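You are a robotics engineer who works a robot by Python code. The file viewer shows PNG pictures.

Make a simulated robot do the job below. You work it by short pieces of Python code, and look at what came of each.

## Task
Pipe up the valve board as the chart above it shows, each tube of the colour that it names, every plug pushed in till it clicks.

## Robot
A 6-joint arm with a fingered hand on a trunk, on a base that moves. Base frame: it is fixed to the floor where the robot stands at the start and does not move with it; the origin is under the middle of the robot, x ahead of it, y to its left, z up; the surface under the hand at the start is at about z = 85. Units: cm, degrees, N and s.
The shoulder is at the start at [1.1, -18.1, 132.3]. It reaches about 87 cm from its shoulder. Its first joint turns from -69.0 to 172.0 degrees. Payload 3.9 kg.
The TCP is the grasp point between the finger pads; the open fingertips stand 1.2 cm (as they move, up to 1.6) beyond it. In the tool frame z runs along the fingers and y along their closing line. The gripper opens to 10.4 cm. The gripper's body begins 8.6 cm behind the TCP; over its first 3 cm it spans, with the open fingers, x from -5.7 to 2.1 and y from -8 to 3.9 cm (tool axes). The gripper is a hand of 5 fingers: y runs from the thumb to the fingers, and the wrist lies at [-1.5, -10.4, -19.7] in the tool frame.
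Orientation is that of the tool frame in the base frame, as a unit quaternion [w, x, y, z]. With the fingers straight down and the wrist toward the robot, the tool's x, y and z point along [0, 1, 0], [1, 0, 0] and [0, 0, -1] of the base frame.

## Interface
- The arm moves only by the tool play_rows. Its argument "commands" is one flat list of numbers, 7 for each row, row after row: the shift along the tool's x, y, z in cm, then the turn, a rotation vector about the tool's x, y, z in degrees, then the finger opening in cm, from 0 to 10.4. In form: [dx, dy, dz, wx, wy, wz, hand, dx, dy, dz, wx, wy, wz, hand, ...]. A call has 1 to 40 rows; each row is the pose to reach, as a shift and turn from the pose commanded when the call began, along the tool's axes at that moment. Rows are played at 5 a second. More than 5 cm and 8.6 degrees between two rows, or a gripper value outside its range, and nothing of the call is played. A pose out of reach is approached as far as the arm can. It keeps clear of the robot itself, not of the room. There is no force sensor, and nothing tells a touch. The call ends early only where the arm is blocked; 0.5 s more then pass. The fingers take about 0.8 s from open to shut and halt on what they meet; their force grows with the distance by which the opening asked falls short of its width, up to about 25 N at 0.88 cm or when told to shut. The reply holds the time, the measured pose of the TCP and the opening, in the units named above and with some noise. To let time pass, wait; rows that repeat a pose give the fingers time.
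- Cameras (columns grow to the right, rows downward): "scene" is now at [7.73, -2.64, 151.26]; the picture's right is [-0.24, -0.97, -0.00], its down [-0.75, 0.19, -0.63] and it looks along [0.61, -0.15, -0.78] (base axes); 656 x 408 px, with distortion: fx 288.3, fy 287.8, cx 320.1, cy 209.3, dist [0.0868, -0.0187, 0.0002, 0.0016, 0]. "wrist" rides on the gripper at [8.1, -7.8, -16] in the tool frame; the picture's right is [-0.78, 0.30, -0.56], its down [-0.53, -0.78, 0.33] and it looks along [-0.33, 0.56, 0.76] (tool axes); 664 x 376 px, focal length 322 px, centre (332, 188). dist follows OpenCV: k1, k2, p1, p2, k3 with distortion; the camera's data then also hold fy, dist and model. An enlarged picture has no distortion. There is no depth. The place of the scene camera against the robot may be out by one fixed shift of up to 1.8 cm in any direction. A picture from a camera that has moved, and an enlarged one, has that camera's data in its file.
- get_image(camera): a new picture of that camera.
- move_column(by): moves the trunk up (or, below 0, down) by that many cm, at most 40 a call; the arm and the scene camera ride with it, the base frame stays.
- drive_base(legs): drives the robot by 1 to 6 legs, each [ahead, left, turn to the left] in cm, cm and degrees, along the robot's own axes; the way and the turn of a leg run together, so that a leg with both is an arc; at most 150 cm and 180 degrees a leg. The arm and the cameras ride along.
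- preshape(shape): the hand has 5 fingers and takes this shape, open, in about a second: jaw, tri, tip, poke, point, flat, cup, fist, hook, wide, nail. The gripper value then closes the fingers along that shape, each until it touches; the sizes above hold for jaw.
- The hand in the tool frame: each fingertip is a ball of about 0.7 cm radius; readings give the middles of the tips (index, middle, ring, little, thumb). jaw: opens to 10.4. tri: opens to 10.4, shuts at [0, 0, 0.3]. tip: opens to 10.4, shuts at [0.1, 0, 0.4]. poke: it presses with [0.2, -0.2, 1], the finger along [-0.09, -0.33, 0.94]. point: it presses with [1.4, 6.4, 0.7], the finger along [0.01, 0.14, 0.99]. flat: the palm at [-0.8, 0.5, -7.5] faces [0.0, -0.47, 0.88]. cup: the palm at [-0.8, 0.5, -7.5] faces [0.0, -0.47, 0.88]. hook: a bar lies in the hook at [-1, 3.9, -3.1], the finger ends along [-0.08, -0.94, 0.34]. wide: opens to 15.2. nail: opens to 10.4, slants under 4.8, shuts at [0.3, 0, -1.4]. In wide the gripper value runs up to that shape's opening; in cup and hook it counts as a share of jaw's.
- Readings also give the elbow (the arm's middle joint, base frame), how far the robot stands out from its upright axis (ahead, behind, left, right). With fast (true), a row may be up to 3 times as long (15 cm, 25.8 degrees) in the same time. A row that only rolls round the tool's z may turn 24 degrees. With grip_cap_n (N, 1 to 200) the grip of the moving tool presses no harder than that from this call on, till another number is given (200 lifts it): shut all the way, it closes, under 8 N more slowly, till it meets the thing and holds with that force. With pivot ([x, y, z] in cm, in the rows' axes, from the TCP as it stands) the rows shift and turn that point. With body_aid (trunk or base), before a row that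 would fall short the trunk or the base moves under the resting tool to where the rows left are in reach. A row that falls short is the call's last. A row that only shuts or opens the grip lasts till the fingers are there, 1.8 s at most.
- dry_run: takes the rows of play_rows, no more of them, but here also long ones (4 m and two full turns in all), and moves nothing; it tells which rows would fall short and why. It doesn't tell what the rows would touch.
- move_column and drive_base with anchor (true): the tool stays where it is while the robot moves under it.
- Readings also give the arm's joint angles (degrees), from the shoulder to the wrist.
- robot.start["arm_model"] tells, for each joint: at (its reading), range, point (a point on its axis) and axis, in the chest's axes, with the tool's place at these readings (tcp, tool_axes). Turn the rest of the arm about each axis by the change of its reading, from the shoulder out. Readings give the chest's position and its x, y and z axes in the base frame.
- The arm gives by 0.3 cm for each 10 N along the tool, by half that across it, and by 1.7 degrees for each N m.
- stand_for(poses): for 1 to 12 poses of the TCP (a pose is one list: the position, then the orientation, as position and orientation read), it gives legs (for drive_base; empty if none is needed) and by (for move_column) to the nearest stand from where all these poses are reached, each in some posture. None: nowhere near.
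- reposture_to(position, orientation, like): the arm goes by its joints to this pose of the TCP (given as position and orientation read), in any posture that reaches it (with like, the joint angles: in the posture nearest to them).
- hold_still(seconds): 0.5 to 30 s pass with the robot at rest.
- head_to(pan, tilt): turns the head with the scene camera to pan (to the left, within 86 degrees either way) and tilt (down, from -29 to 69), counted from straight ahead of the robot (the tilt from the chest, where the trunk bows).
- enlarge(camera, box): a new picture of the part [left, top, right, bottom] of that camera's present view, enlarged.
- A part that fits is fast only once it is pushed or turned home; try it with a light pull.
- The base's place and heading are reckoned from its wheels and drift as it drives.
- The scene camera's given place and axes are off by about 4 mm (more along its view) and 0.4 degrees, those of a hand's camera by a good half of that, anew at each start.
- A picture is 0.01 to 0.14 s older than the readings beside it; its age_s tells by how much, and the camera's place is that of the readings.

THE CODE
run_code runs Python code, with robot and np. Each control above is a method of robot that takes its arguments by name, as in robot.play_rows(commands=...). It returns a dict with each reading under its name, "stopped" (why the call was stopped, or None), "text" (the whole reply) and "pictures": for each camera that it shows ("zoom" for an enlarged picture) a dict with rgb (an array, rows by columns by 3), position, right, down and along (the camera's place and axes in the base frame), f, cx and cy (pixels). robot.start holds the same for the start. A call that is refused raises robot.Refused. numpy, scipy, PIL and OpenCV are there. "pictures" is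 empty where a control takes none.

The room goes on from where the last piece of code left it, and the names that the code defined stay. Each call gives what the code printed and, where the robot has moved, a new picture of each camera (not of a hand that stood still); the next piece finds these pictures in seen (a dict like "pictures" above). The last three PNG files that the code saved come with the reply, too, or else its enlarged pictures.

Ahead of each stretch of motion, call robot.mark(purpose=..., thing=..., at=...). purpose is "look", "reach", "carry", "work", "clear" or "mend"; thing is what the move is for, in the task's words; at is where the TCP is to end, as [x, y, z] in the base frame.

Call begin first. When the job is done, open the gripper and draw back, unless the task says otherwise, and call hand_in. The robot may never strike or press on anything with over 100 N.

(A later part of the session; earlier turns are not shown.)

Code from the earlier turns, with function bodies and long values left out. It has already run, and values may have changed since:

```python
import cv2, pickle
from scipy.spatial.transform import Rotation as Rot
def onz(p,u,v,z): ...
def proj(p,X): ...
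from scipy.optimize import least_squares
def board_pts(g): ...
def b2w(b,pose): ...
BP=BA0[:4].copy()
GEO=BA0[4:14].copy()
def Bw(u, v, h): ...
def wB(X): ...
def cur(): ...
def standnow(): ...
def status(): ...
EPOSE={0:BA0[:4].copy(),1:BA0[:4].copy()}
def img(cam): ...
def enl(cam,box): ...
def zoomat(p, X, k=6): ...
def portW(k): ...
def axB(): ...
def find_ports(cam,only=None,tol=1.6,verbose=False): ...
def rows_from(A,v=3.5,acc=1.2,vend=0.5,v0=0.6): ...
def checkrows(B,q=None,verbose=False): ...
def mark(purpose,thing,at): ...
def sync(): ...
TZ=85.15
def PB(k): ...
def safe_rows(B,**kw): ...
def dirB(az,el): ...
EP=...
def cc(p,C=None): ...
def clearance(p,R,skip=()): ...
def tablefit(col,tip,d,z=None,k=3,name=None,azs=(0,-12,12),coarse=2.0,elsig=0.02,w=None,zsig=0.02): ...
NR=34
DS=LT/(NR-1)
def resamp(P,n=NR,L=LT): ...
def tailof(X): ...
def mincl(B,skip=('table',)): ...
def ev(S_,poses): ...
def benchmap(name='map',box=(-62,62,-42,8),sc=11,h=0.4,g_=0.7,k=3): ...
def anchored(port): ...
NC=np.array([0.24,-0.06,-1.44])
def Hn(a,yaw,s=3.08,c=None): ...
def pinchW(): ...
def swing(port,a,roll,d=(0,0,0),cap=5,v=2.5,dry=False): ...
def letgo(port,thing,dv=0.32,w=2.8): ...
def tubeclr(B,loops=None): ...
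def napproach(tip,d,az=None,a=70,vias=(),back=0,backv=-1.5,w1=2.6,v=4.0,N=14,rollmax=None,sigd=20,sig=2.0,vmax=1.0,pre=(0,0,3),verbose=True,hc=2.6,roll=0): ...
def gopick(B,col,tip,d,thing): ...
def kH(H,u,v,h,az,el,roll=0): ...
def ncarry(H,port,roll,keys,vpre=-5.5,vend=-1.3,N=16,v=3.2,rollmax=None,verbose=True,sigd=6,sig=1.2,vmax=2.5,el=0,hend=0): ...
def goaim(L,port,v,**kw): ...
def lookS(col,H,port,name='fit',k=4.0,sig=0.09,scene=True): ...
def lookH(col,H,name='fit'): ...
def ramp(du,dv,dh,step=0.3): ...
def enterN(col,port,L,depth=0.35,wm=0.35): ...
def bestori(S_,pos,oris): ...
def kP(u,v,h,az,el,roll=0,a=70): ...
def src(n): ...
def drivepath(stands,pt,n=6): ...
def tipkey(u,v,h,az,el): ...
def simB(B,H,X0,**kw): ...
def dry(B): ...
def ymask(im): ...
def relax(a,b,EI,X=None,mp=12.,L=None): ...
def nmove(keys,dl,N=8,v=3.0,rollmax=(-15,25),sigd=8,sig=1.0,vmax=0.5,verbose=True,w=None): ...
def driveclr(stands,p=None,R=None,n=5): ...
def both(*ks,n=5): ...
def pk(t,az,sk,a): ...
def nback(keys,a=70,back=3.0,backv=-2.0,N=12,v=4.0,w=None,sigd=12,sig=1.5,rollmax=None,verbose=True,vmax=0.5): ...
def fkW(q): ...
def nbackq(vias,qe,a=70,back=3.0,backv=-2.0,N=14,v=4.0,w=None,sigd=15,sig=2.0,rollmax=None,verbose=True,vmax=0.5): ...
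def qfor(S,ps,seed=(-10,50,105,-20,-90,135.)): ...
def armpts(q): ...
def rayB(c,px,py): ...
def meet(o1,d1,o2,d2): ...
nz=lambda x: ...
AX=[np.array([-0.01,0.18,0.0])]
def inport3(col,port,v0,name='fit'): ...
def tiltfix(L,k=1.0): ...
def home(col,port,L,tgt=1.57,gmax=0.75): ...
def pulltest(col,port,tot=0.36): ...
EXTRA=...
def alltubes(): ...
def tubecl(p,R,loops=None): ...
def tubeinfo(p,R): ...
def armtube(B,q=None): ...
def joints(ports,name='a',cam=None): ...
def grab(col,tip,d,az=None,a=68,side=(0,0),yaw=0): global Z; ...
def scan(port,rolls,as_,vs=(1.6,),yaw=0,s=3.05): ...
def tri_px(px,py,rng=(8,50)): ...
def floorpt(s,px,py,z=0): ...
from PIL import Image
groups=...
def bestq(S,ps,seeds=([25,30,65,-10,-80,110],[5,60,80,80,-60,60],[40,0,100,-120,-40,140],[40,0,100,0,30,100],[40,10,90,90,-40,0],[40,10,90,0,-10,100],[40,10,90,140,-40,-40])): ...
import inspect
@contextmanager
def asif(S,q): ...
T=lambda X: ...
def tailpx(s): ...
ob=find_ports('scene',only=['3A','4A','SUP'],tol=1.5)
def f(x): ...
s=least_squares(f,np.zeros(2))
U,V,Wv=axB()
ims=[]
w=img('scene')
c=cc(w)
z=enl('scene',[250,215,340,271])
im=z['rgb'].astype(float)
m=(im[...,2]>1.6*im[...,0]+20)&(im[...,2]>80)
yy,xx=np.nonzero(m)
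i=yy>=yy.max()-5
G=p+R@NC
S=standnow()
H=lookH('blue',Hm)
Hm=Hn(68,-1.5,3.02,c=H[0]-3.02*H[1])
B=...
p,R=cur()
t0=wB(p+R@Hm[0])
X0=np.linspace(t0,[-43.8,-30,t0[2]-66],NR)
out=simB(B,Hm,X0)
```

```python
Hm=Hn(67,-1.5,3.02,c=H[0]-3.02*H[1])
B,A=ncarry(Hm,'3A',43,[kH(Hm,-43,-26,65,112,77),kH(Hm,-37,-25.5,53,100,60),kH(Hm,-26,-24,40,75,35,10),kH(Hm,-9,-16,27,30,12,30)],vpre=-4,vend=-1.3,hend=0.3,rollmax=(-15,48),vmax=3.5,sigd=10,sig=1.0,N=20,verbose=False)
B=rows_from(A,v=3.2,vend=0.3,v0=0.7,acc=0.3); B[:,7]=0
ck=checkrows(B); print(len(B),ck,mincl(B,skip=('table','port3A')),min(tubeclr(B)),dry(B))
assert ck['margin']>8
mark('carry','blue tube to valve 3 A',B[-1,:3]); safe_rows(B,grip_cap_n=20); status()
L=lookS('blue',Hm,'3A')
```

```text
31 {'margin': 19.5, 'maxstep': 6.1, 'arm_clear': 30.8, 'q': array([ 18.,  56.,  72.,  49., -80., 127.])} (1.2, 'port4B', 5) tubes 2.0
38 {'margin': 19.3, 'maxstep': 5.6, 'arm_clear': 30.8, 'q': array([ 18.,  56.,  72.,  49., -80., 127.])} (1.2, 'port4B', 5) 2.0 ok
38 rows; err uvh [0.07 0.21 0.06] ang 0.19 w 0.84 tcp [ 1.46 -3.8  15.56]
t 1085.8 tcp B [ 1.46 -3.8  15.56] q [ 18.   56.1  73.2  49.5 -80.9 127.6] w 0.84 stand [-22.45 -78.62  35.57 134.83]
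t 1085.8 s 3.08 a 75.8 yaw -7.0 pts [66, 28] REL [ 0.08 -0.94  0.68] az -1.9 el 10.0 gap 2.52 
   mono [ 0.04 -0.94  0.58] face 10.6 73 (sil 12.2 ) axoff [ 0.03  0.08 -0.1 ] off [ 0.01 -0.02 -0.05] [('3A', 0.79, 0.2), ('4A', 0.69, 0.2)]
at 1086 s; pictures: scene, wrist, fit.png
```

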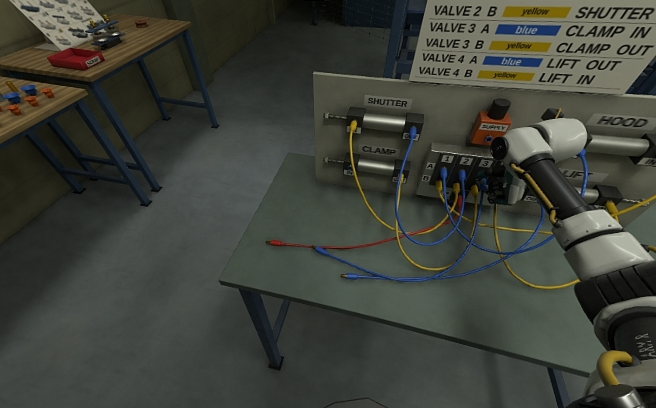

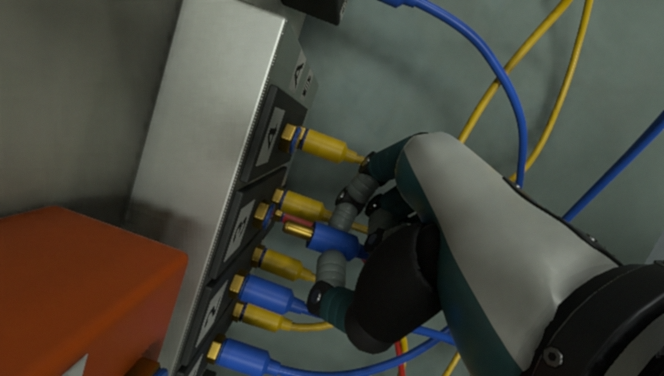

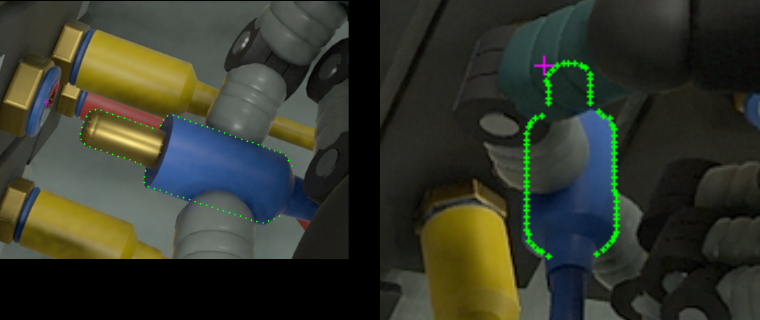

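```python
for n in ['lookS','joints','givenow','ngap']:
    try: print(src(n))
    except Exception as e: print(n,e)
scan('3A',(38,41,44,47,50),(70,73,76,79),vs=(1.6,),yaw=-6)
```

```text
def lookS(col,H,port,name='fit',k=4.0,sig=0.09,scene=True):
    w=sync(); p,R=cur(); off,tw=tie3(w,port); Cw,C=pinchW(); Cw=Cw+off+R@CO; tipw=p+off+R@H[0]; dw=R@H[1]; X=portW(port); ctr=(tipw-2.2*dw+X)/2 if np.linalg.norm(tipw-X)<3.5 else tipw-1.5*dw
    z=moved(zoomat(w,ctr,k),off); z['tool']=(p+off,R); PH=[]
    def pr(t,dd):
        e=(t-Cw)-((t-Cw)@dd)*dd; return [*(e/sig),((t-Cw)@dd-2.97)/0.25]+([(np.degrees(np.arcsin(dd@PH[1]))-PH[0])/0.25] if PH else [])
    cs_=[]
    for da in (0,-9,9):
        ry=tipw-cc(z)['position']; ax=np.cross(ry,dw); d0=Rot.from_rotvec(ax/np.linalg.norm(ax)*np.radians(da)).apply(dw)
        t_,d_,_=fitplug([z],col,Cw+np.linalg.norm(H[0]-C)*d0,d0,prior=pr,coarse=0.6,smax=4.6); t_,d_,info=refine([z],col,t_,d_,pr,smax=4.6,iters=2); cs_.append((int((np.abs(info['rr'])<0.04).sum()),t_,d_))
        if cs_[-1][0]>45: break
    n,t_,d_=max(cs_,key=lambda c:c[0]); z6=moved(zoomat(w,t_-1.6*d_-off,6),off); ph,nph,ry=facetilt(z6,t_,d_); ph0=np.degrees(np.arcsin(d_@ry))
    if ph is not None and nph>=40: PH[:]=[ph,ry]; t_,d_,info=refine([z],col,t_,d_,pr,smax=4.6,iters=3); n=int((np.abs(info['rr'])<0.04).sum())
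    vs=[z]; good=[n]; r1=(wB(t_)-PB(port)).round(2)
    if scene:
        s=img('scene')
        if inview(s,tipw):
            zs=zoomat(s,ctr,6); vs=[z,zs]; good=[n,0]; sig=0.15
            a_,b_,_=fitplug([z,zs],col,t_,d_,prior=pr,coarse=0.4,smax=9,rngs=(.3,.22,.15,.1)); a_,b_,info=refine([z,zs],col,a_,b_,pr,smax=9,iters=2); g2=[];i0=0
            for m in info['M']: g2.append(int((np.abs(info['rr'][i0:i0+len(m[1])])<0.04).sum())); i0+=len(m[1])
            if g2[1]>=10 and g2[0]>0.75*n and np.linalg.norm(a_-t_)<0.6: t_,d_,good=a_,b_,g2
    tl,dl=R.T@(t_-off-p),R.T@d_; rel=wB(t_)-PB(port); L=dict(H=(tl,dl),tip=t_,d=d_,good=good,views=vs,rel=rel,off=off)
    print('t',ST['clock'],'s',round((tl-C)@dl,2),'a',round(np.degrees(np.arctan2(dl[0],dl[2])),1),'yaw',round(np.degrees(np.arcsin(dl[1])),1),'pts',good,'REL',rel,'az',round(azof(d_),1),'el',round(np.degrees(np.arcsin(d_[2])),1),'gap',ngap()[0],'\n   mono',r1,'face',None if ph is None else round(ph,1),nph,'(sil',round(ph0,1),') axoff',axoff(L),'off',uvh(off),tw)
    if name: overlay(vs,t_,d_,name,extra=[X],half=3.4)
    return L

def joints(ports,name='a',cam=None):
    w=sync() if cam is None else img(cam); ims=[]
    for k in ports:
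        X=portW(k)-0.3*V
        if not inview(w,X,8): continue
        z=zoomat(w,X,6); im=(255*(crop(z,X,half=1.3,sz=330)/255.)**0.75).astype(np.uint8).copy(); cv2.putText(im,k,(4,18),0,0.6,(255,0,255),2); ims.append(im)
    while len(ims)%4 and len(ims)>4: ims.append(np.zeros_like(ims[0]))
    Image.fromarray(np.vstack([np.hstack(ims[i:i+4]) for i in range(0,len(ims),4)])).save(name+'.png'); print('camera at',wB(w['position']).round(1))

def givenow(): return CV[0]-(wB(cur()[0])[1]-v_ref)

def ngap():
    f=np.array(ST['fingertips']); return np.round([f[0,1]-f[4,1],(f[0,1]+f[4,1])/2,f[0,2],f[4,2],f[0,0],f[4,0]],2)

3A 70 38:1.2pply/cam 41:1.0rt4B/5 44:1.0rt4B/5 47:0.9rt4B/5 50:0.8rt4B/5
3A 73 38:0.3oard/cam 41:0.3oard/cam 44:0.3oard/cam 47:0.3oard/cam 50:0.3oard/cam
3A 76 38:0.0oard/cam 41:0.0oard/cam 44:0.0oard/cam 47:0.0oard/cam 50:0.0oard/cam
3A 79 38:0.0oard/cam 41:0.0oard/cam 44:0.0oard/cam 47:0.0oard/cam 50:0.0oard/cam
at 1086 s; pictures: none, as the robot has not moved
```

```python
AX[0]=np.array([0.03,0.08,-0.07])
mark('carry','blue tube to valve 3 A',cur()[0]+0.6*V)
goaim(L,'3A',-0.45,az=-1,el=3.5)
L=lookS('blue',L['H'],'3A')
p,R=cur(); print(np.degrees(np.arcsin(-R[2,1])), clearance(p+2.05*V,R,skip=('port3A',)))
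```

```text
{'margin': 26.4, 'maxstep': 6.3, 'arm_clear': 33.1, 'q': array([ 32.,  50.,  59.,  43., -89., 117.])} (0.9, 'port4B', 5)
3 rows; err uvh [ 0.11  0.   -0.13] ang 0.23 w 0.87 tcp [ 1.38 -3.38 14.97]
t 1087.8 s 3.08 a 77.6 yaw -3.7 pts [52, 16] REL [ 0.2  -0.26 -0.01] az -4.9 el 2.6 gap 2.57 
   mono [ 0.18 -0.26 -0.05] face 10.8 73 (sil 11.8 ) axoff [0.01 0.12 0.01] off [-0.03  0.17 -0.05] [('3A', 0.81, 0.4), ('4A', 0.91, 0.4)]
42.405604774542965 [(0.7, 'board', 'cam'), (0.9, 'chart', 'cam')]
at 1088 s; pictures: scene, wrist, fit.png
```

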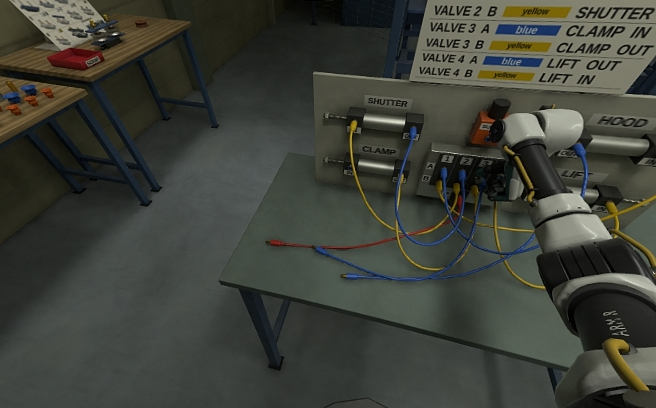

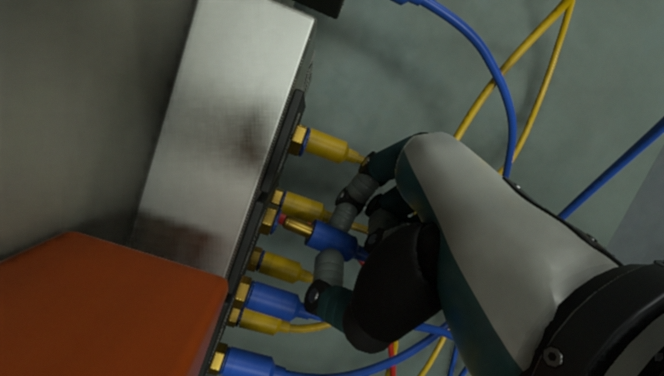

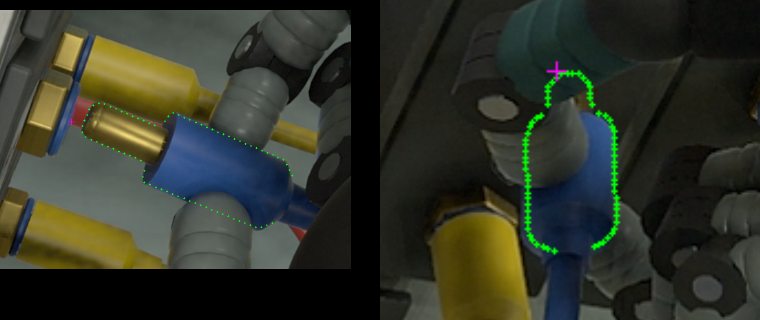

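```python
mark('work','blue plug into valve 3 A',cur()[0]+2*V)
L['rel'][0]=0.17; L['rel'][1]=-0.32
L,ok=enterN('blue','3A',L,depth=0.38); print(ok)
```

```text
t 1089.4 depth (0.15, 0.48) off [-0.03  0.09  0.03] 2 cmd 0.7 moved 0.7 pinch [-0.39 -2.71 -0.03] [ 2.57 -0.17 -1.31 -1.52  0.4   0.4 ]
   depth 0.16 az -5.5 el 0.7 a 76.6 pts 51 face 9.9 73 fit 9.9 axis at pinch [-0.28 -2.71 -0.03]
True
at 1089 s; pictures: scene, wrist, a.png, fit.png
```

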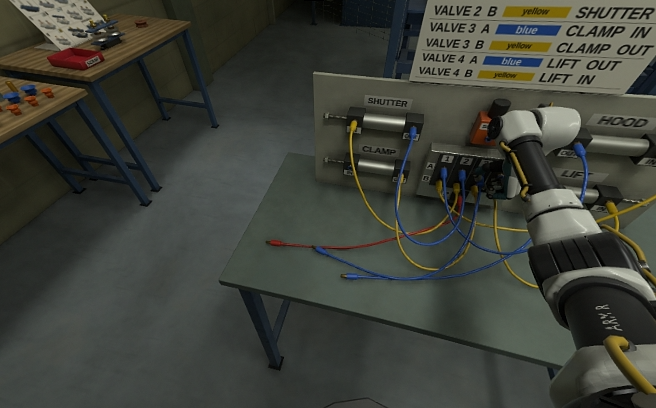

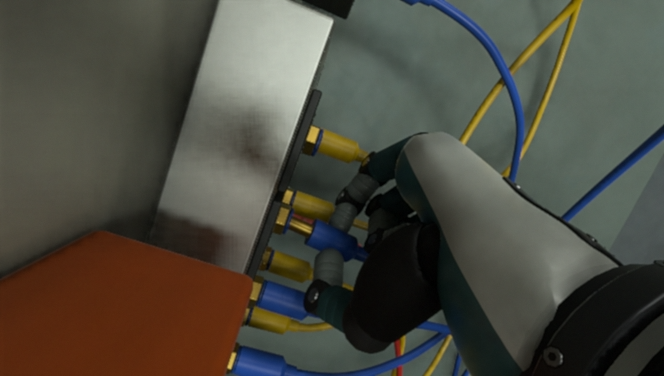

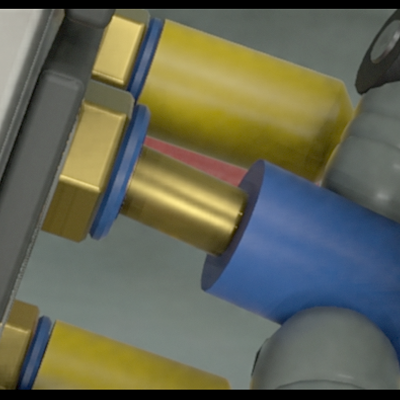

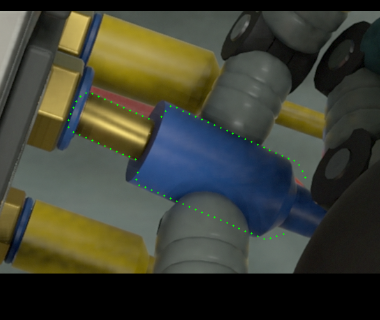

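```python
sync(); status()
p,R=cur(); print(np.degrees(np.arcsin(-R[2,1])), np.degrees(np.arctan2((R.T@V)[0],(R.T@V)[2])), np.degrees(np.arcsin((R.T@V)[1])))
for dv in (1.0,1.4,1.8): print(dv,clearance(p+dv*V+0.25*U,R,skip=('port3A',)))
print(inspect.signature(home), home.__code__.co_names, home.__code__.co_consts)
swing('3A',71,42,d=(0.2,0.15,0),cap=6,dry=True)
print(wB(pinchW()[0])-PB('3A'))
```

```text
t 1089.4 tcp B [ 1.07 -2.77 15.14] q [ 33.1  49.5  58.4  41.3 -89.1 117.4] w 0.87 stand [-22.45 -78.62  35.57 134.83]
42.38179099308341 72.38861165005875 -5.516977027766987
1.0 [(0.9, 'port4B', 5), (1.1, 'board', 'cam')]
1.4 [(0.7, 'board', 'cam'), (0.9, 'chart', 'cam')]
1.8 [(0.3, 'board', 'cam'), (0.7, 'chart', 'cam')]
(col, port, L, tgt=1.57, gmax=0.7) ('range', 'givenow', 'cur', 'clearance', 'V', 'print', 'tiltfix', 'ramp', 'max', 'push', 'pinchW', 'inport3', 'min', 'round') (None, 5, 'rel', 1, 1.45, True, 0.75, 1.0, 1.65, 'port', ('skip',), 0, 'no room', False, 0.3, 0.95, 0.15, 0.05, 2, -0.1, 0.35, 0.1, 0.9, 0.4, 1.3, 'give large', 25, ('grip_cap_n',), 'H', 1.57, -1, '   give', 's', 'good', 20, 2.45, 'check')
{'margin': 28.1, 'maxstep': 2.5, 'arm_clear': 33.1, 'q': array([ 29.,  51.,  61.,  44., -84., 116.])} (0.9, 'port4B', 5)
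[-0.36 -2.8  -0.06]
at 1089 s; pictures: none, as the robot has not moved
```

```python
mark('work','blue plug into valve 3 A',cur()[0]+1.4*V)
L,ok=home('blue','3A',L); print(ok)
```

```text
t 1090.7 depth (0.83, 0.77) off [-0.04  0.06  0.03] 2 cmd 1.64 moved 1.55 pinch [-0.12 -2.02 -0.01] [ 2.46 -0.16 -1.38 -1.54  0.41  0.13]
   depth 0.97 az 1.0 el 0.2 a 71.8 pts 44 face 7.4 73 fit 7.5 axis at pinch [-0.01 -2.02 -0.03]
   give 0.08 s 2.99
t 1092.1 depth (1.45, 0.62) off [ 0.02  0.09 -0.01] 1 cmd 2.86 moved 2.34 pinch [-0.12 -1.38 -0.02] [ 2.3  -0.19 -1.39 -1.6   0.22 -0.03]
   depth 1.56 az 2.6 el 1.6 a 71.8 pts 32 face 8.9 73 fit 8.9 axis at pinch [-0.02 -1.38 -0.02]
   give 0.51 s 2.94
True
at 1092 s; pictures: scene, wrist, a.png, fit.png
```

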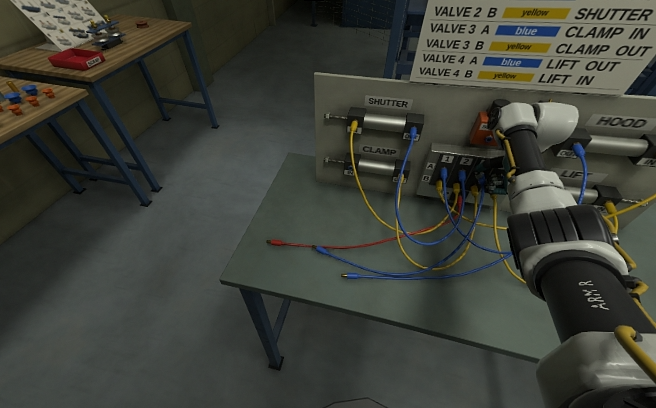

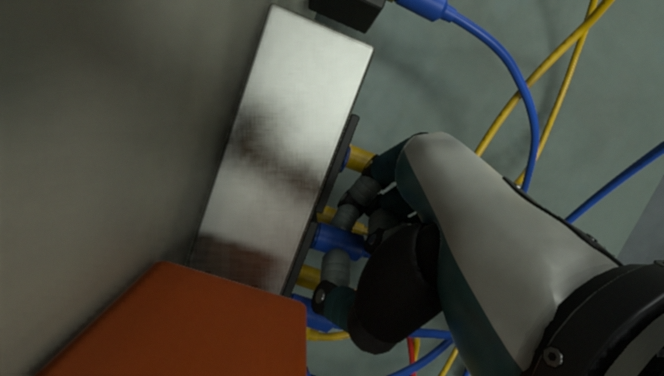

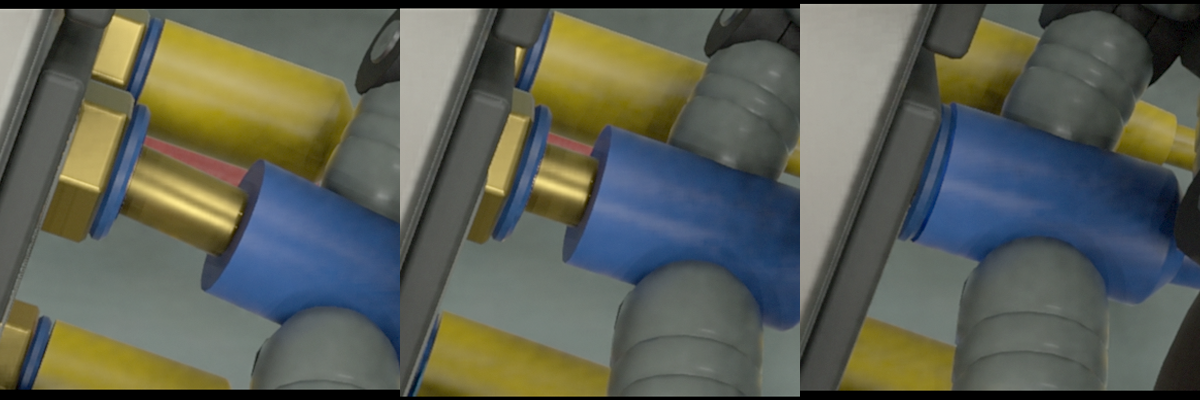

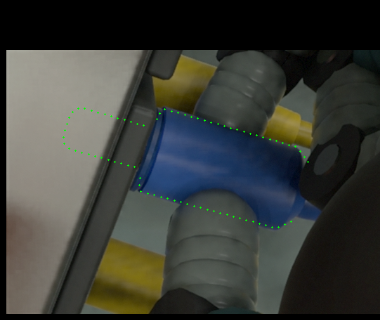

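```python
joints(['3A'],name='j0')
mark('work','blue plug in valve 3 A, light pull',cur()[0]-0.4*V)
pulltest('blue','3A',0.36); joints(['3A','3B','4B','2B'],name='j1')
```

```text
camera at [ 7.9  2.4 33.3]
t 1093.3 depth (1.47, 0.8) off [-0.09  0.19 -0.02] 1 cmd 1.98 moved 1.92 pinch [-0.06 -1.31 -0.03] [ 2.38 -0.17 -1.32 -1.61  0.73  0.26]
pull give 0.06
camera at [ 8.   2.  33.2]
at 1093 s; pictures: scene, wrist, j0.png, a.png, j1.png
```

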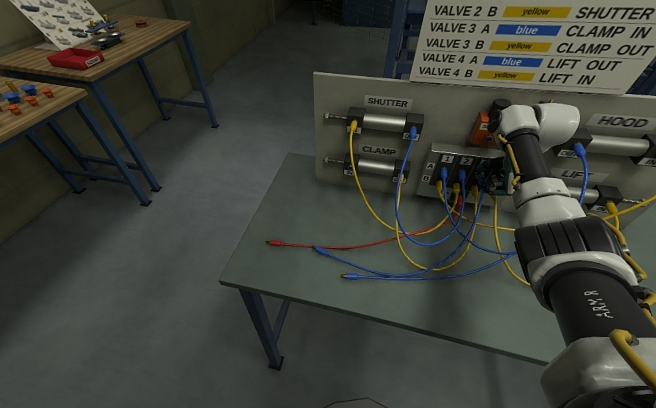

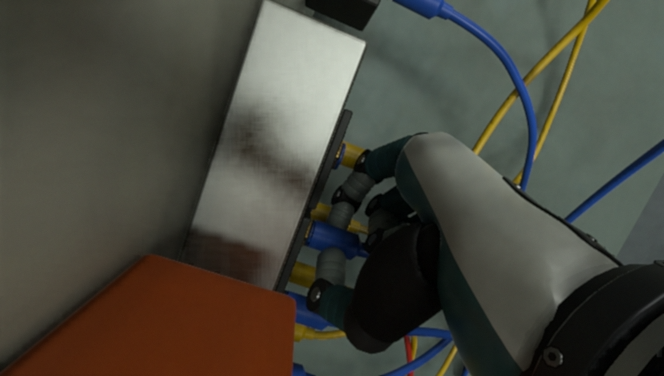

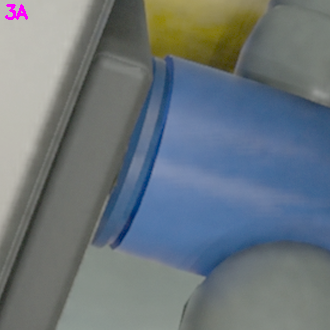

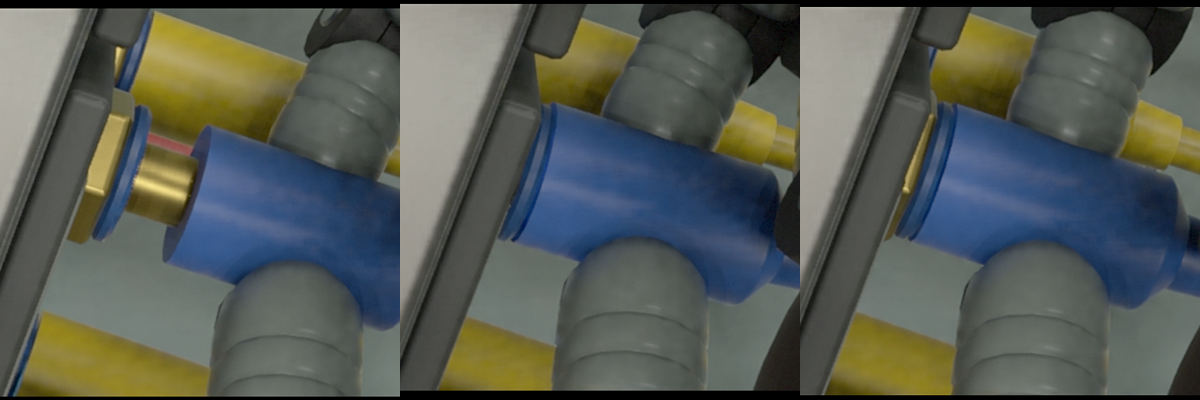

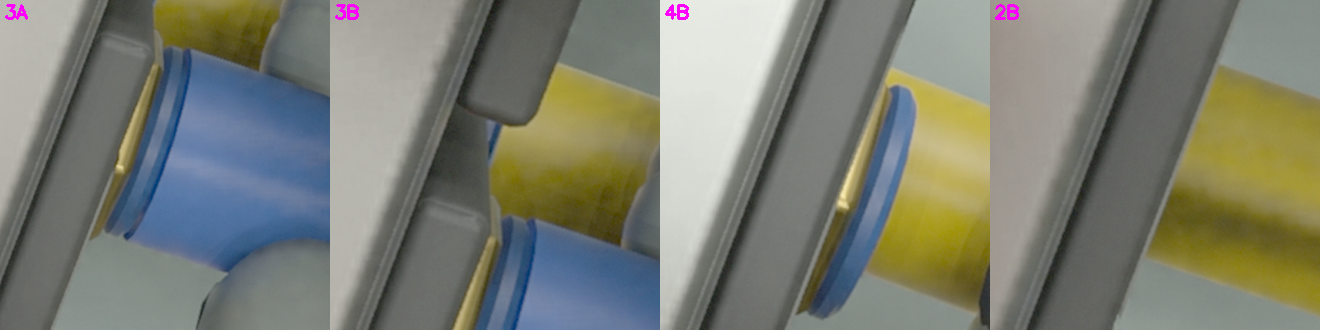

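```python
letgo('3A','blue tube in valve 3 A',dv=0.15,w=2.2); status()
benchmap('map',box=(-60,20,-40,2),sc=17,k=4)
```

```text
t 1094.8 tcp B [ 1.29 -1.26 15.03] q [ 40.8  47.1  48.6  36.1 -87.5 112. ] w 2.35 stand [-22.45 -78.61  35.57 134.78]
at 1095 s; pictures: scene, wrist, map.png
```

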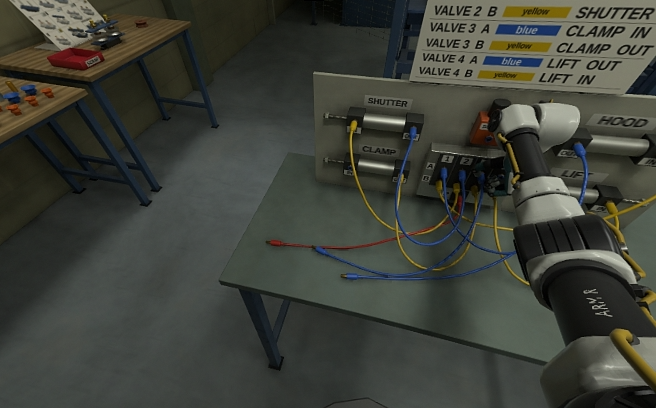

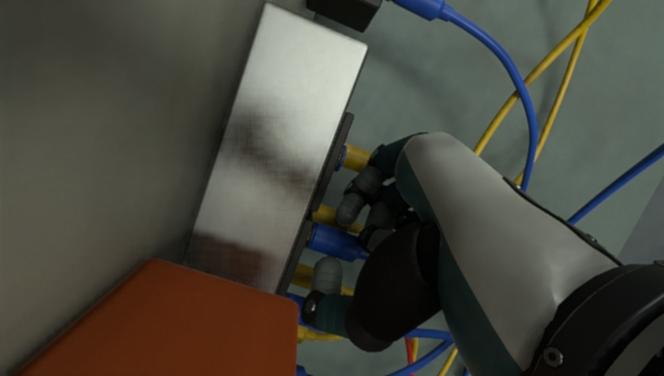

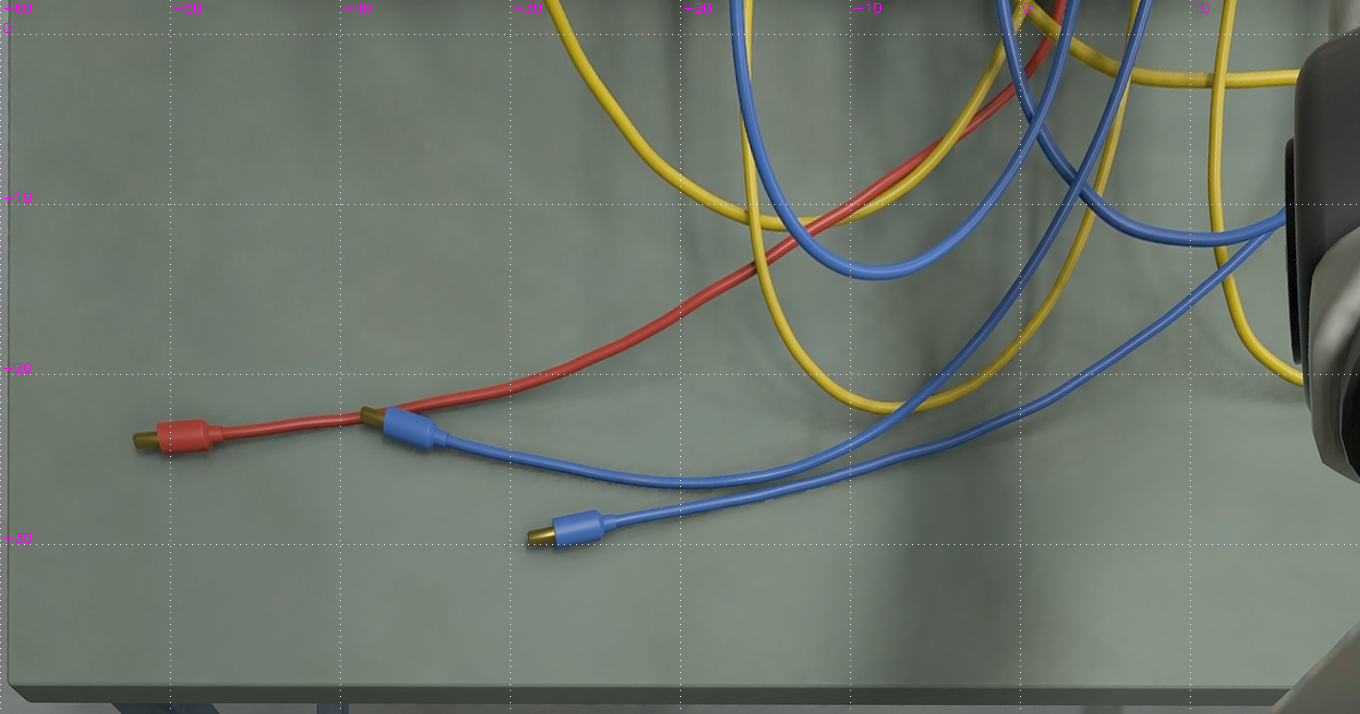

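```python
EXTRA['B4']=resamp([(2.3,1.6,16.4),(2.3,-3,16.4),(2,-8,16),(0,-14,13),(-3,-20,7),(-8,-24,2),(-14,-25.8,0.4),(-20,-26.4,.3),(-27,-25.5,.3),(-34,-23.8,.5),(-38.7,-22.4,.8)])
tip,d,sc=tablefit('blue',Bw(-29,-29.6,0.75),dirB(101,0),k=6,w=img('scene'),name='fit')
scan('4A',(25,30,35,40,45),(68,72,75),vs=(1.6,))
B=napproach(tip,d,az=90,a=66,vias=[kP(0,-13,26,10,5,38,70),kP(-12,-23,21,50,0,25,68)],back=3,backv=-1.2,w1=2.5,hc=2.8,pre=(0,-0.5,3),N=18,vmax=2.5)
print(dry(B)); print(tubeclr(B)); print(armtube(B))
```

```text
plug [-28.92 -29.88   0.74] az 101.8 el -0.4 score 1.0
4A 68 25:0.5rt3A/1 30:0.8rt3A/1 35:1.2rt3A/1 40:1.5rt3A/1 45:1.7rt4B/4
4A 72 25:0.5rt3A/1 30:0.9rt3A/1 35:1.2rt3A/1 40:1.5oard/cam 45:1.5oard/cam
4A 75 25:0.5oard/cam 30:0.5oard/cam 35:0.5oard/cam 40:0.5oard/cam 45:0.5oard/cam
[ 3. -3. 17.] az 0 el -8 roll 42 [ 32.  53.  59.  45. -90. 117.] det -0.64
[ 2. -7. 20.] az 10 el -6 roll 24 [ 21.  55.  82.  35. -98. 117.] det -0.61
[ -1. -10.  23.] az 20 el -4 roll 9 [  11.   56.  101.   24. -103.  116.] det -0.41
[ -4. -14.  23.] az 30 el -4 roll 1 [   2.   54.  115.   15. -103.  113.] det -0.29
[ -8. -19.  22.] az 40 el -4 roll -1 [  -3.   49.  123.    9. -102.  106.] det -0.26
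[-12. -22.  19.] az 50 el -3 roll 1 [ -6.  41. 128.   5. -98.  98.] det -0.28
[-16. -24.  16.] az 60 el -3 roll 3 [ -8.  32. 128.   2. -91.  87.] det -0.36
[-19. -26.  12.] az 71 el -2 roll 4 [-10.  24. 125.   1. -82.  75.] det -0.47
[-23. -28.   8.] az 81 el 0 roll 3 [-11.  15. 121.  -0. -71.  62.] det -0.59
[-26. -30.   4.] az 90 el 0 roll 0 [-12.   7. 115.  -1. -61.  48.] det -0.69
20 {'margin': 11.9, 'maxstep': 9.4, 'arm_clear': 18.8, 'q': array([-11.,   7., 109.,  -1., -55.,  48.])} (2.1, 'knob', 'cam') tubes 3.2
ok
[1.0, 2.2, 2.3, 3.2, 4.2, 5.8, 7.4, 8.7, 9.5, 10.4, 10.3, 9.1, 6.9, 4.5, 3.6, 4.2, 6.3, 7.5, 7.3, 7.3]
[9.8, 10.7, 13.3, 16.3, 17.6, 17.7, 18.4, 19.4, 20.7, 22.2, 23.6, 24.2, 23.8, 22.8, 21.6, 20.3, 19.4, 18.6, 17.7, 17.3]
at 1095 s; pictures: scene, wrist, fit.png
```

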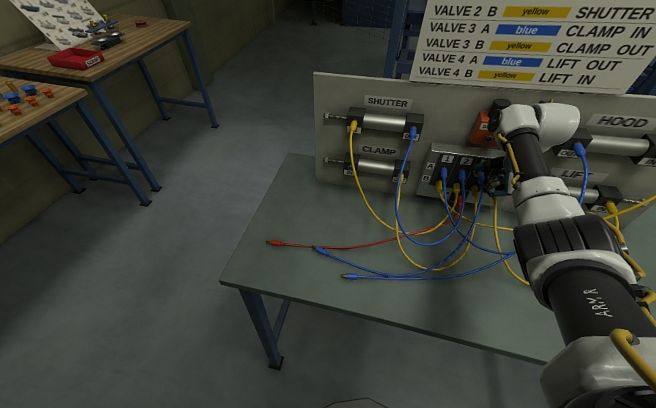

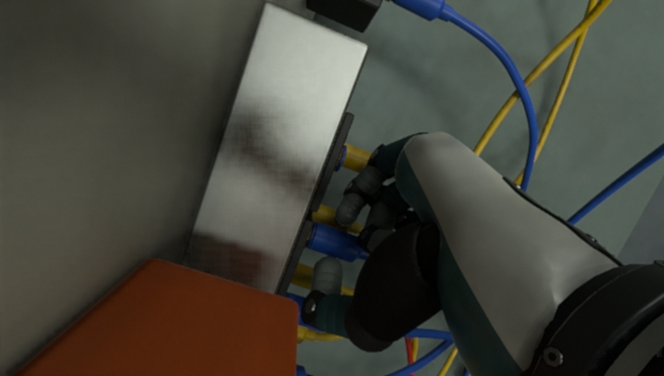

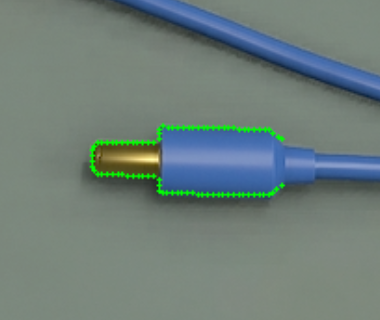

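```python
B=napproach(tip,d,az=96,a=66,vias=[kP(2,-12,23,0,0,38,70),kP(-11,-25,21,48,0,15,68)],back=3,backv=-1.6,w1=2.5,hc=2.8,pre=(0,-0.7,3),N=18,vmax=2.5,sigd=10,sig=1.2)
print(dry(B)); print(tubeclr(B)); print([clearance(b[:3],Rot.from_quat(b[3:7]).as_matrix(),skip=('table','port3A'))[0] for b in B[:10]])
```

```text
[ 3. -4. 17.] az 0 el -8 roll 42 [ 30.  54.  62.  47. -90. 118.] det -0.64
[ 2. -8. 20.] az 6 el -6 roll 20 [  17.   54.   86.   30. -100.  123.] det -0.59
[ -0. -12.  21.] az 14 el -1 roll 4 [   5.   53.  105.   15. -103.  123.] det -0.42
[ -4. -17.  21.] az 24 el 1 roll -2 [  -3.   48.  117.    3. -103.  118.] det -0.34
[ -8. -21.  20.] az 34 el 0 roll -4 [  -7.   40.  125.   -5. -103.  108.] det -0.31
[-11. -24.  19.] az 44 el -2 roll -2 [ -7.  32. 129.  -8. -99.  96.] det -0.34
[-15. -26.  16.] az 57 el -4 roll 0 [ -9.  25. 128.  -8. -92.  84.] det -0.4
[-19. -27.  12.] az 71 el -4 roll 2 [-11.  20. 126.  -4. -83.  71.] det -0.48
[-23. -29.   8.] az 84 el -2 roll 2 [-12.  15. 122.   1. -72.  57.] det -0.58
[-26. -30.   4.] az 96 el 0 roll 0 [-12.  11. 116.   6. -60.  43.] det -0.68
22 {'margin': 11.8, 'maxstep': 9.3, 'arm_clear': 18.8, 'q': array([-11.,  10., 109.,   6., -55.,  42.])} (2.6, 'knob', 'cam') tubes 2.8
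ok
[0.9, 1.9, 2.3, 2.8, 3.5, 4.6, 5.6, 6.5, 7.6, 9.0, 10.6, 10.9, 9.5, 7.6, 5.7, 4.7, 4.3, 5.5, 6.8, 7.0, 6.8, 6.7]
[(1.2, 'port4B', 5), (2.5, 'port4B', 5), (3.5, 'knob', 'cam'), (2.6, 'knob', 'cam'), (3.3, 'knob', 'cam'), (5.7, 'knob', 'cam'), (8.2, 'port2A', 0), (9.6, 'port2A', 4), (11.3, 'port2A', 5), (13.2, 'port2A', 5)]
at 1095 s; pictures: scene, wrist
```

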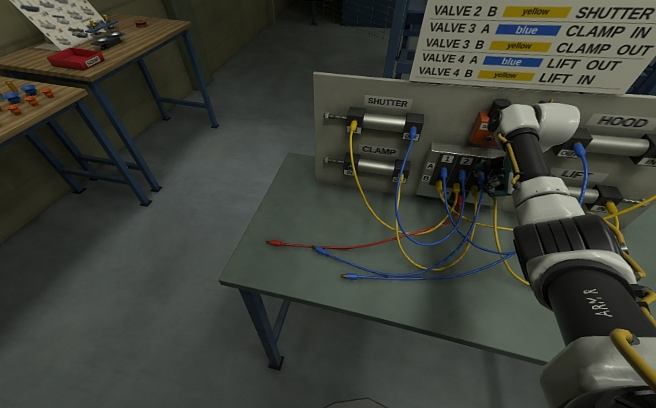

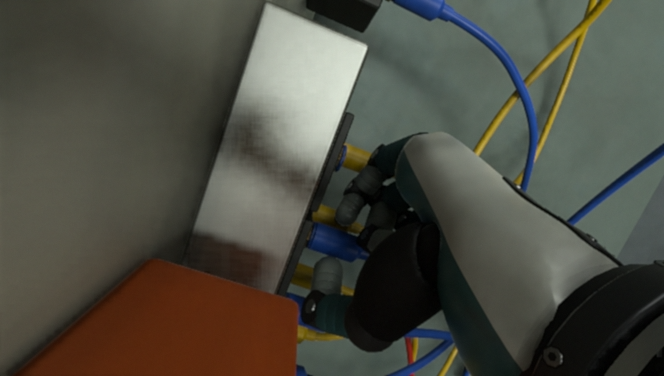

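```python
print(B[-1,7])
tip,d,sc=gopick(B,'blue',tip,d,'free plug of the blue LIFT OUT tube'); status()
```

```text
2.2
22 rows; err uvh [ 0.23 -0.19  0.26] ang 0.3 w 2.28 tcp [-26.13 -29.43   1.65]
plug [-28.98 -29.92   0.74] az 101.7 el -1.1 score 0.82
t 1100.5 tcp B [-26.19 -29.39   1.59] q [-11.8  10.4 110.1   6.1 -54.9  42.5] w 2.28 stand [-22.45 -78.62  35.57 134.83]
at 1101 s; pictures: scene, wrist, fit.png
```

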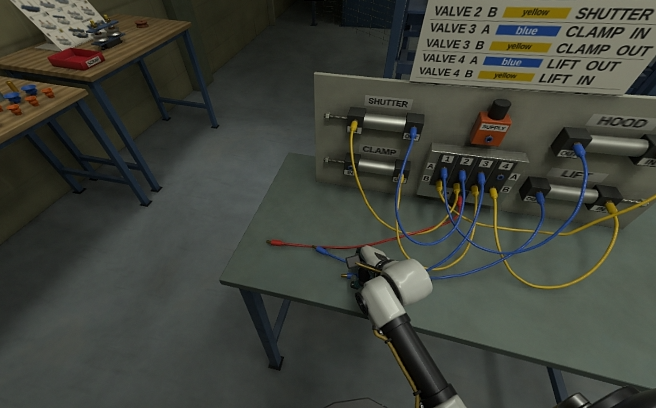

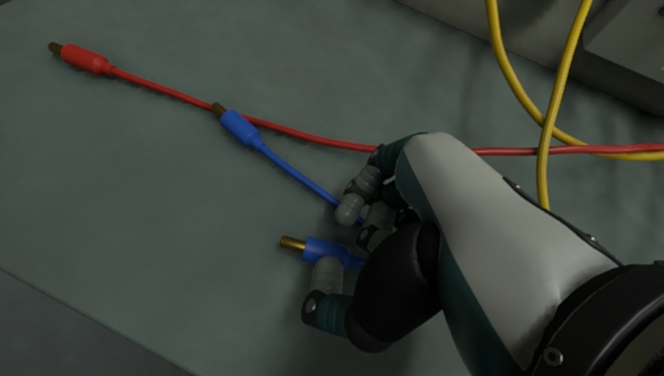

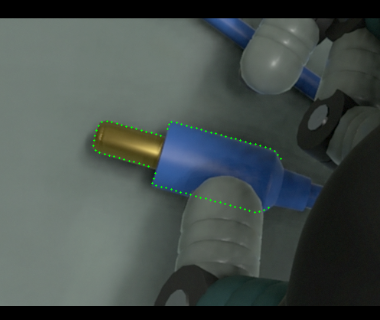

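```python
mark('reach','free plug of the blue LIFT OUT tube',cur()[0]-[0,0,2.4])
H=grab('blue',tip,d,az=99,a=65,side=(-0.2,-0.1)); status()
```

```text
1103.0 [ 2.67 -0.04 -1.49 -1.61  0.28  0.09] 1.27 hc 0.74
1103.9 [ 2.55 -0.01 -1.41 -1.59  0.42  0.32] 1.1 hc 0.73
1105.2 [ 2.52 -0.07 -1.32 -1.48  0.41  0.31] 0.99 hc 2.55
t 1105.2 s 2.97 a 65.0 yaw -3.6 pts 61 face -0.2 64 gap 2.52
t 1105.2 tcp B [-26.52 -29.53   1.14] q [-11.6  11.7 109.3  10.3 -53.7  39.3] w 0.99 stand [-22.45 -78.62  35.57 134.83]
at 1105 s; pictures: scene, wrist, a.png, fit.png
```

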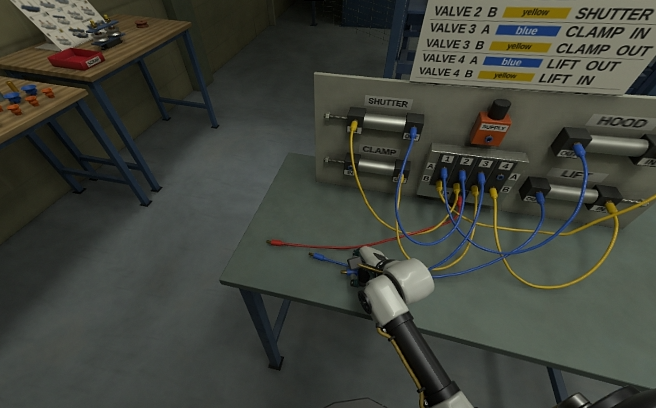

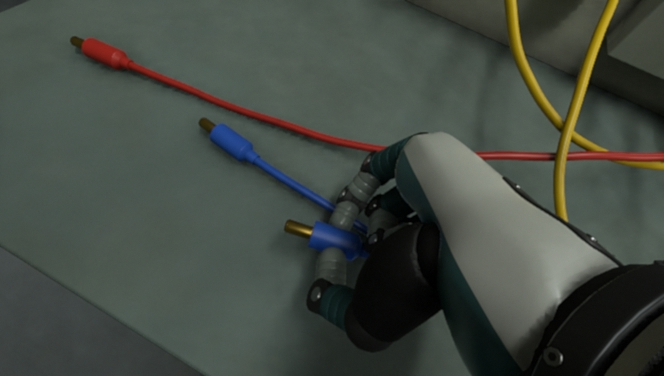

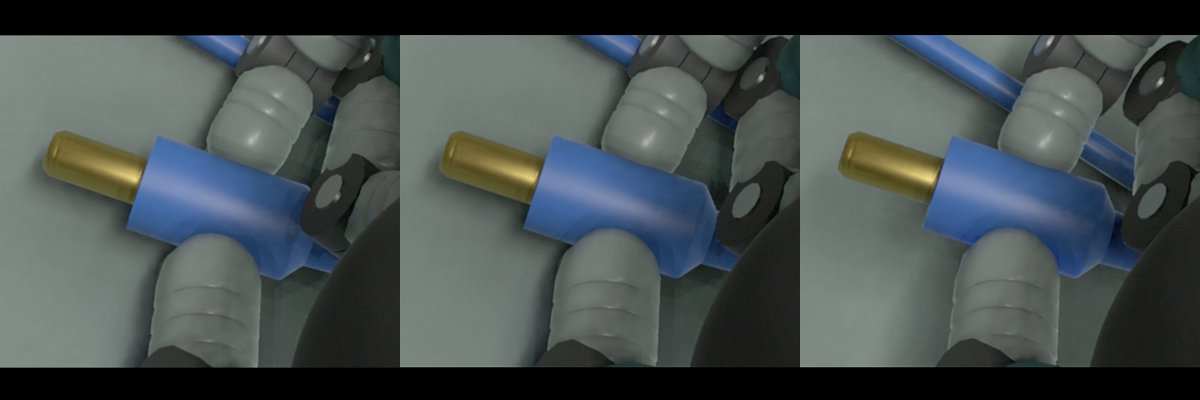

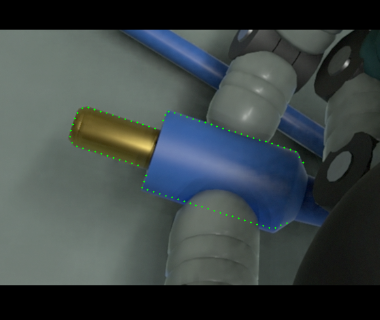

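```python
T4=EXTRA.pop('T4'); Hm=Hn(71,-3.5,2.98,c=H[0]-2.97*H[1])
B,A=ncarry(Hm,'4A',38,[kH(Hm,-25,-28,10,88,12),kH(Hm,-13,-21,22,55,18,10),kH(Hm,2,-12,23,18,8,30)],vpre=-4,vend=-1.2,hend=0.3,rollmax=(-15,44),vmax=3.5,sigd=8,sig=1.2,N=18)
print(dry(B)); print(tubeclr(B)); print(armtube(B)); print([clearance(b[:3],Rot.from_quat(b[3:7]).as_matrix(),skip=('table','port4A'))[0] for b in B[-9:]])
X0=T4[::-1].copy(); print(X0[0],X0[-1]); p,R=cur(); X0[:3]=[wB(p+R@H[0]-i*DS*R@H[1]) for i in range(3)]
out=simB(B,Hm,X0,fixtail=anchored('LIFT_OUT'))
for X in out[::2]+[out[-1]]: print(X[::4].round(0).astype(int).tolist())
```

```text
[-27. -30.   1.] az 103 el 6 roll 0 [-12.  12. 109.  11. -53.  40.] det -0.75
[-24. -28.   6.] az 95 el 15 roll 14 [-12.  31. 114.  32. -62.  58.] det -0.63
[-20. -27.  10.] az 85 el 15 roll 28 [-10.  48. 115.  52. -68.  73.] det -0.48
[-17. -25.  14.] az 74 el 10 roll 39 [ -8.  62. 113.  68. -72.  85.] det -0.35
[-14. -23.  18.] az 64 el 4 roll 44 [ -5.  72. 109.  79. -75.  94.] det -0.26
[ -9. -20.  20.] az 53 el -3 roll 45 [ -3.  77. 103.  84. -80. 101.] det -0.22
[ -4. -17.  21.] az 39 el -8 roll 44 [ -1.  79.  96.  84. -84. 108.] det -0.22
[  1. -14.  21.] az 25 el -9 roll 39 [  1.  78.  89.  78. -87. 115.] det -0.23
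[  4. -10.  19.] az 12 el -6 roll 38 [  5.  72.  82.  68. -86. 121.] det -0.34
[ 6. -7. 16.] az 0 el 0 roll 38 [ 11.  63.  74.  56. -82. 126.] det -0.51
24 {'margin': 28.5, 'maxstep': 8.2, 'arm_clear': 19.0, 'q': array([ 26.,  55.,  61.,  44., -85., 116.])} (1.5, 'port3A', 1) tubes 1.1
ok
[6.2, 5.3, 4.4, 3.6, 2.7, 1.2, 1.1, 2.4, 3.9, 6.1, 7.5, 7.2, 6.3, 5.3, 4.9, 4.9, 5.2, 5.1, 4.5, 3.4, 2.7, 2.5, 2.3, 2.3]
[15.8, 15.5, 15.5, 15.7, 15.9, 16.1, 16.4, 16.8, 17.6, 18.6, 19.9, 21.1, 20.2, 19.1, 18.2, 17.4, 16.7, 15.4, 13.8, 12.2, 10.9, 9.8, 9.2, 8.9]
[(5.6, 'knob', 'cam'), (5.0, 'knob', 'cam'), (5.7, 'knob', 'cam'), (6.2, 'knob', 'cam'), (4.9, 'port3A', 0), (3.5, 'port3A', 0), (2.4, 'port3A', 0), (1.7, 'port3A', 0), (1.5, 'port3A', 1)]
[-27.07 -29.41   0.32] [17.5  1.6 12.5]
[[-28, -29, 5], [-20, -27, 3], [-13, -24, 2], [-7, -19, 1], [0, -16, 1], [9, -17, 2], [16, -14, 6], [17, -8, 11], [17, 0, 13]]
[[-23, -26, 12], [-16, -27, 9], [-9, -27, 5], [-2, -26, 1], [5, -24, 0], [12, -20, 2], [16, -14, 6], [17, -8, 11], [17, 0, 13]]
[[-16, -21, 18], [-9, -24, 17], [-4, -27, 11], [0, -27, 5], [6, -24, 1], [12, -19, 1], [16, -14, 6], [17, -8, 11], [17, 0, 13]]
[[-7, -15, 21], [-2, -21, 21], [2, -26, 16], [5, -28, 9], [10, -26, 3], [15, -21, 2], [17, -14, 6], [18, -8, 11], [17, 0, 13]]
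[[3, -9, 21], [5, -17, 21], [6, -23, 17], [8, -27, 10], [11, -26, 3], [16, -20, 2], [18, -14, 5], [18, -8, 11], [17, 0, 13]]
[[7, -3, 17], [7, -11, 16], [5, -18, 12], [6, -23, 7], [11, -25, 1], [17, -20, 1], [19, -14, 6], [18, -8, 11], [17, 0, 13]]
[[7, -1, 16], [7, -9, 16], [5, -16, 12], [5, -21, 6], [10, -23, 1], [17, -20, 1], [19, -14, 6], [18, -8, 11], [17, 0, 13]]
[[7, -1, 16], [7, -9, 16], [5, -16, 12], [5, -21, 6], [10, -23, 1], [17, -20, 1], [19, -14, 6], [18, -8, 11], [17, 0, 13]]
at 1105 s; pictures: scene, wrist
```

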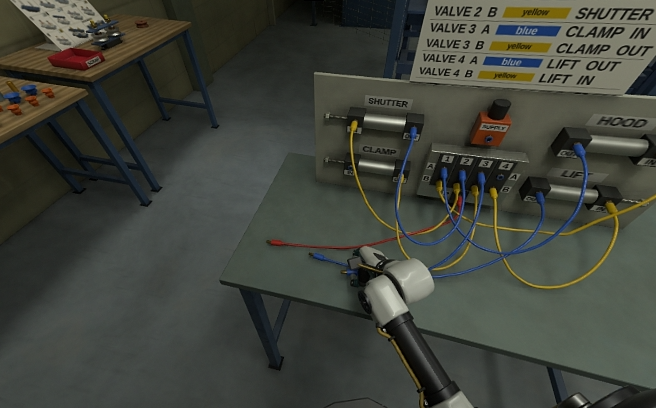

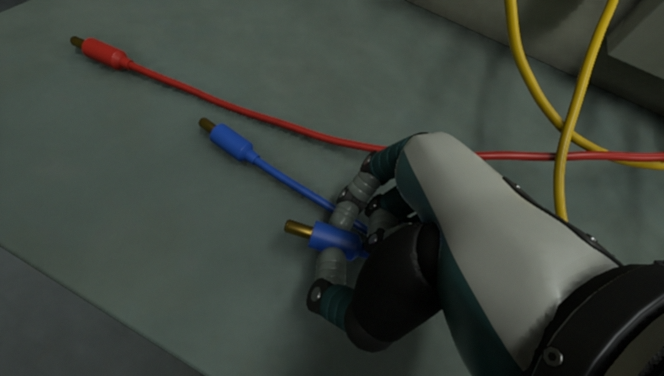

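```python
B,A=ncarry(Hm,'4A',38,[kH(Hm,-25.5,-31,11,90,12),kH(Hm,-13,-25,23,58,18,10),kH(Hm,2,-13,23.5,18,8,30)],vpre=-4,vend=-1.2,hend=0.3,rollmax=(-15,44),vmax=3.5,sigd=8,sig=0.9,N=18,verbose=False)
tc=tubeclr(B); print(dry(B),tc); ck=checkrows(B)
assert min(tc[:-6])>3 and ck['margin']>8 and dry(B)=='ok'
mark('carry','blue LIFT OUT tube to valve 4 A',B[-1,:3]); safe_rows(B,grip_cap_n=20); status()
L=lookS('blue',Hm,'4A')
```

```text
26 {'margin': 22.5, 'maxstep': 8.1, 'arm_clear': 19.0, 'q': array([ 26.,  55.,  61.,  44., -85., 116.])} (1.5, 'port3A', 1) tubes 2.3
ok [6.5, 6.0, 5.7, 5.7, 5.5, 4.9, 4.0, 4.0, 5.1, 6.9, 8.7, 10.4, 9.3, 8.2, 7.4, 7.0, 6.6, 6.7, 6.5, 5.6, 4.5, 3.4, 2.7, 2.5, 2.3, 2.3]
26 rows; err uvh [0.17 0.24 0.13] ang 0.35 w 0.91 tcp [ 6.15 -3.82 15.49]
t 1111.5 tcp B [ 6.15 -3.82 15.49] q [ 24.4  55.5  63.7  44.4 -85.9 118. ] w 0.91 stand [-22.45 -78.62  35.57 134.82]
t 1111.5 s 3.05 a 69.8 yaw -3.6 pts [49, 0] REL [ 0.14 -0.8   0.04] az 1.1 el -0.9 gap 2.31 
   mono [ 0.14 -0.8   0.04] face 4.1 73 (sil 7.2 ) axoff [-0.01  0.11  0.05] off [ 0.29  0.11 -0.05] [('4A', 0.72, 0.2)]
at 1112 s; pictures: scene, wrist, fit.png
```

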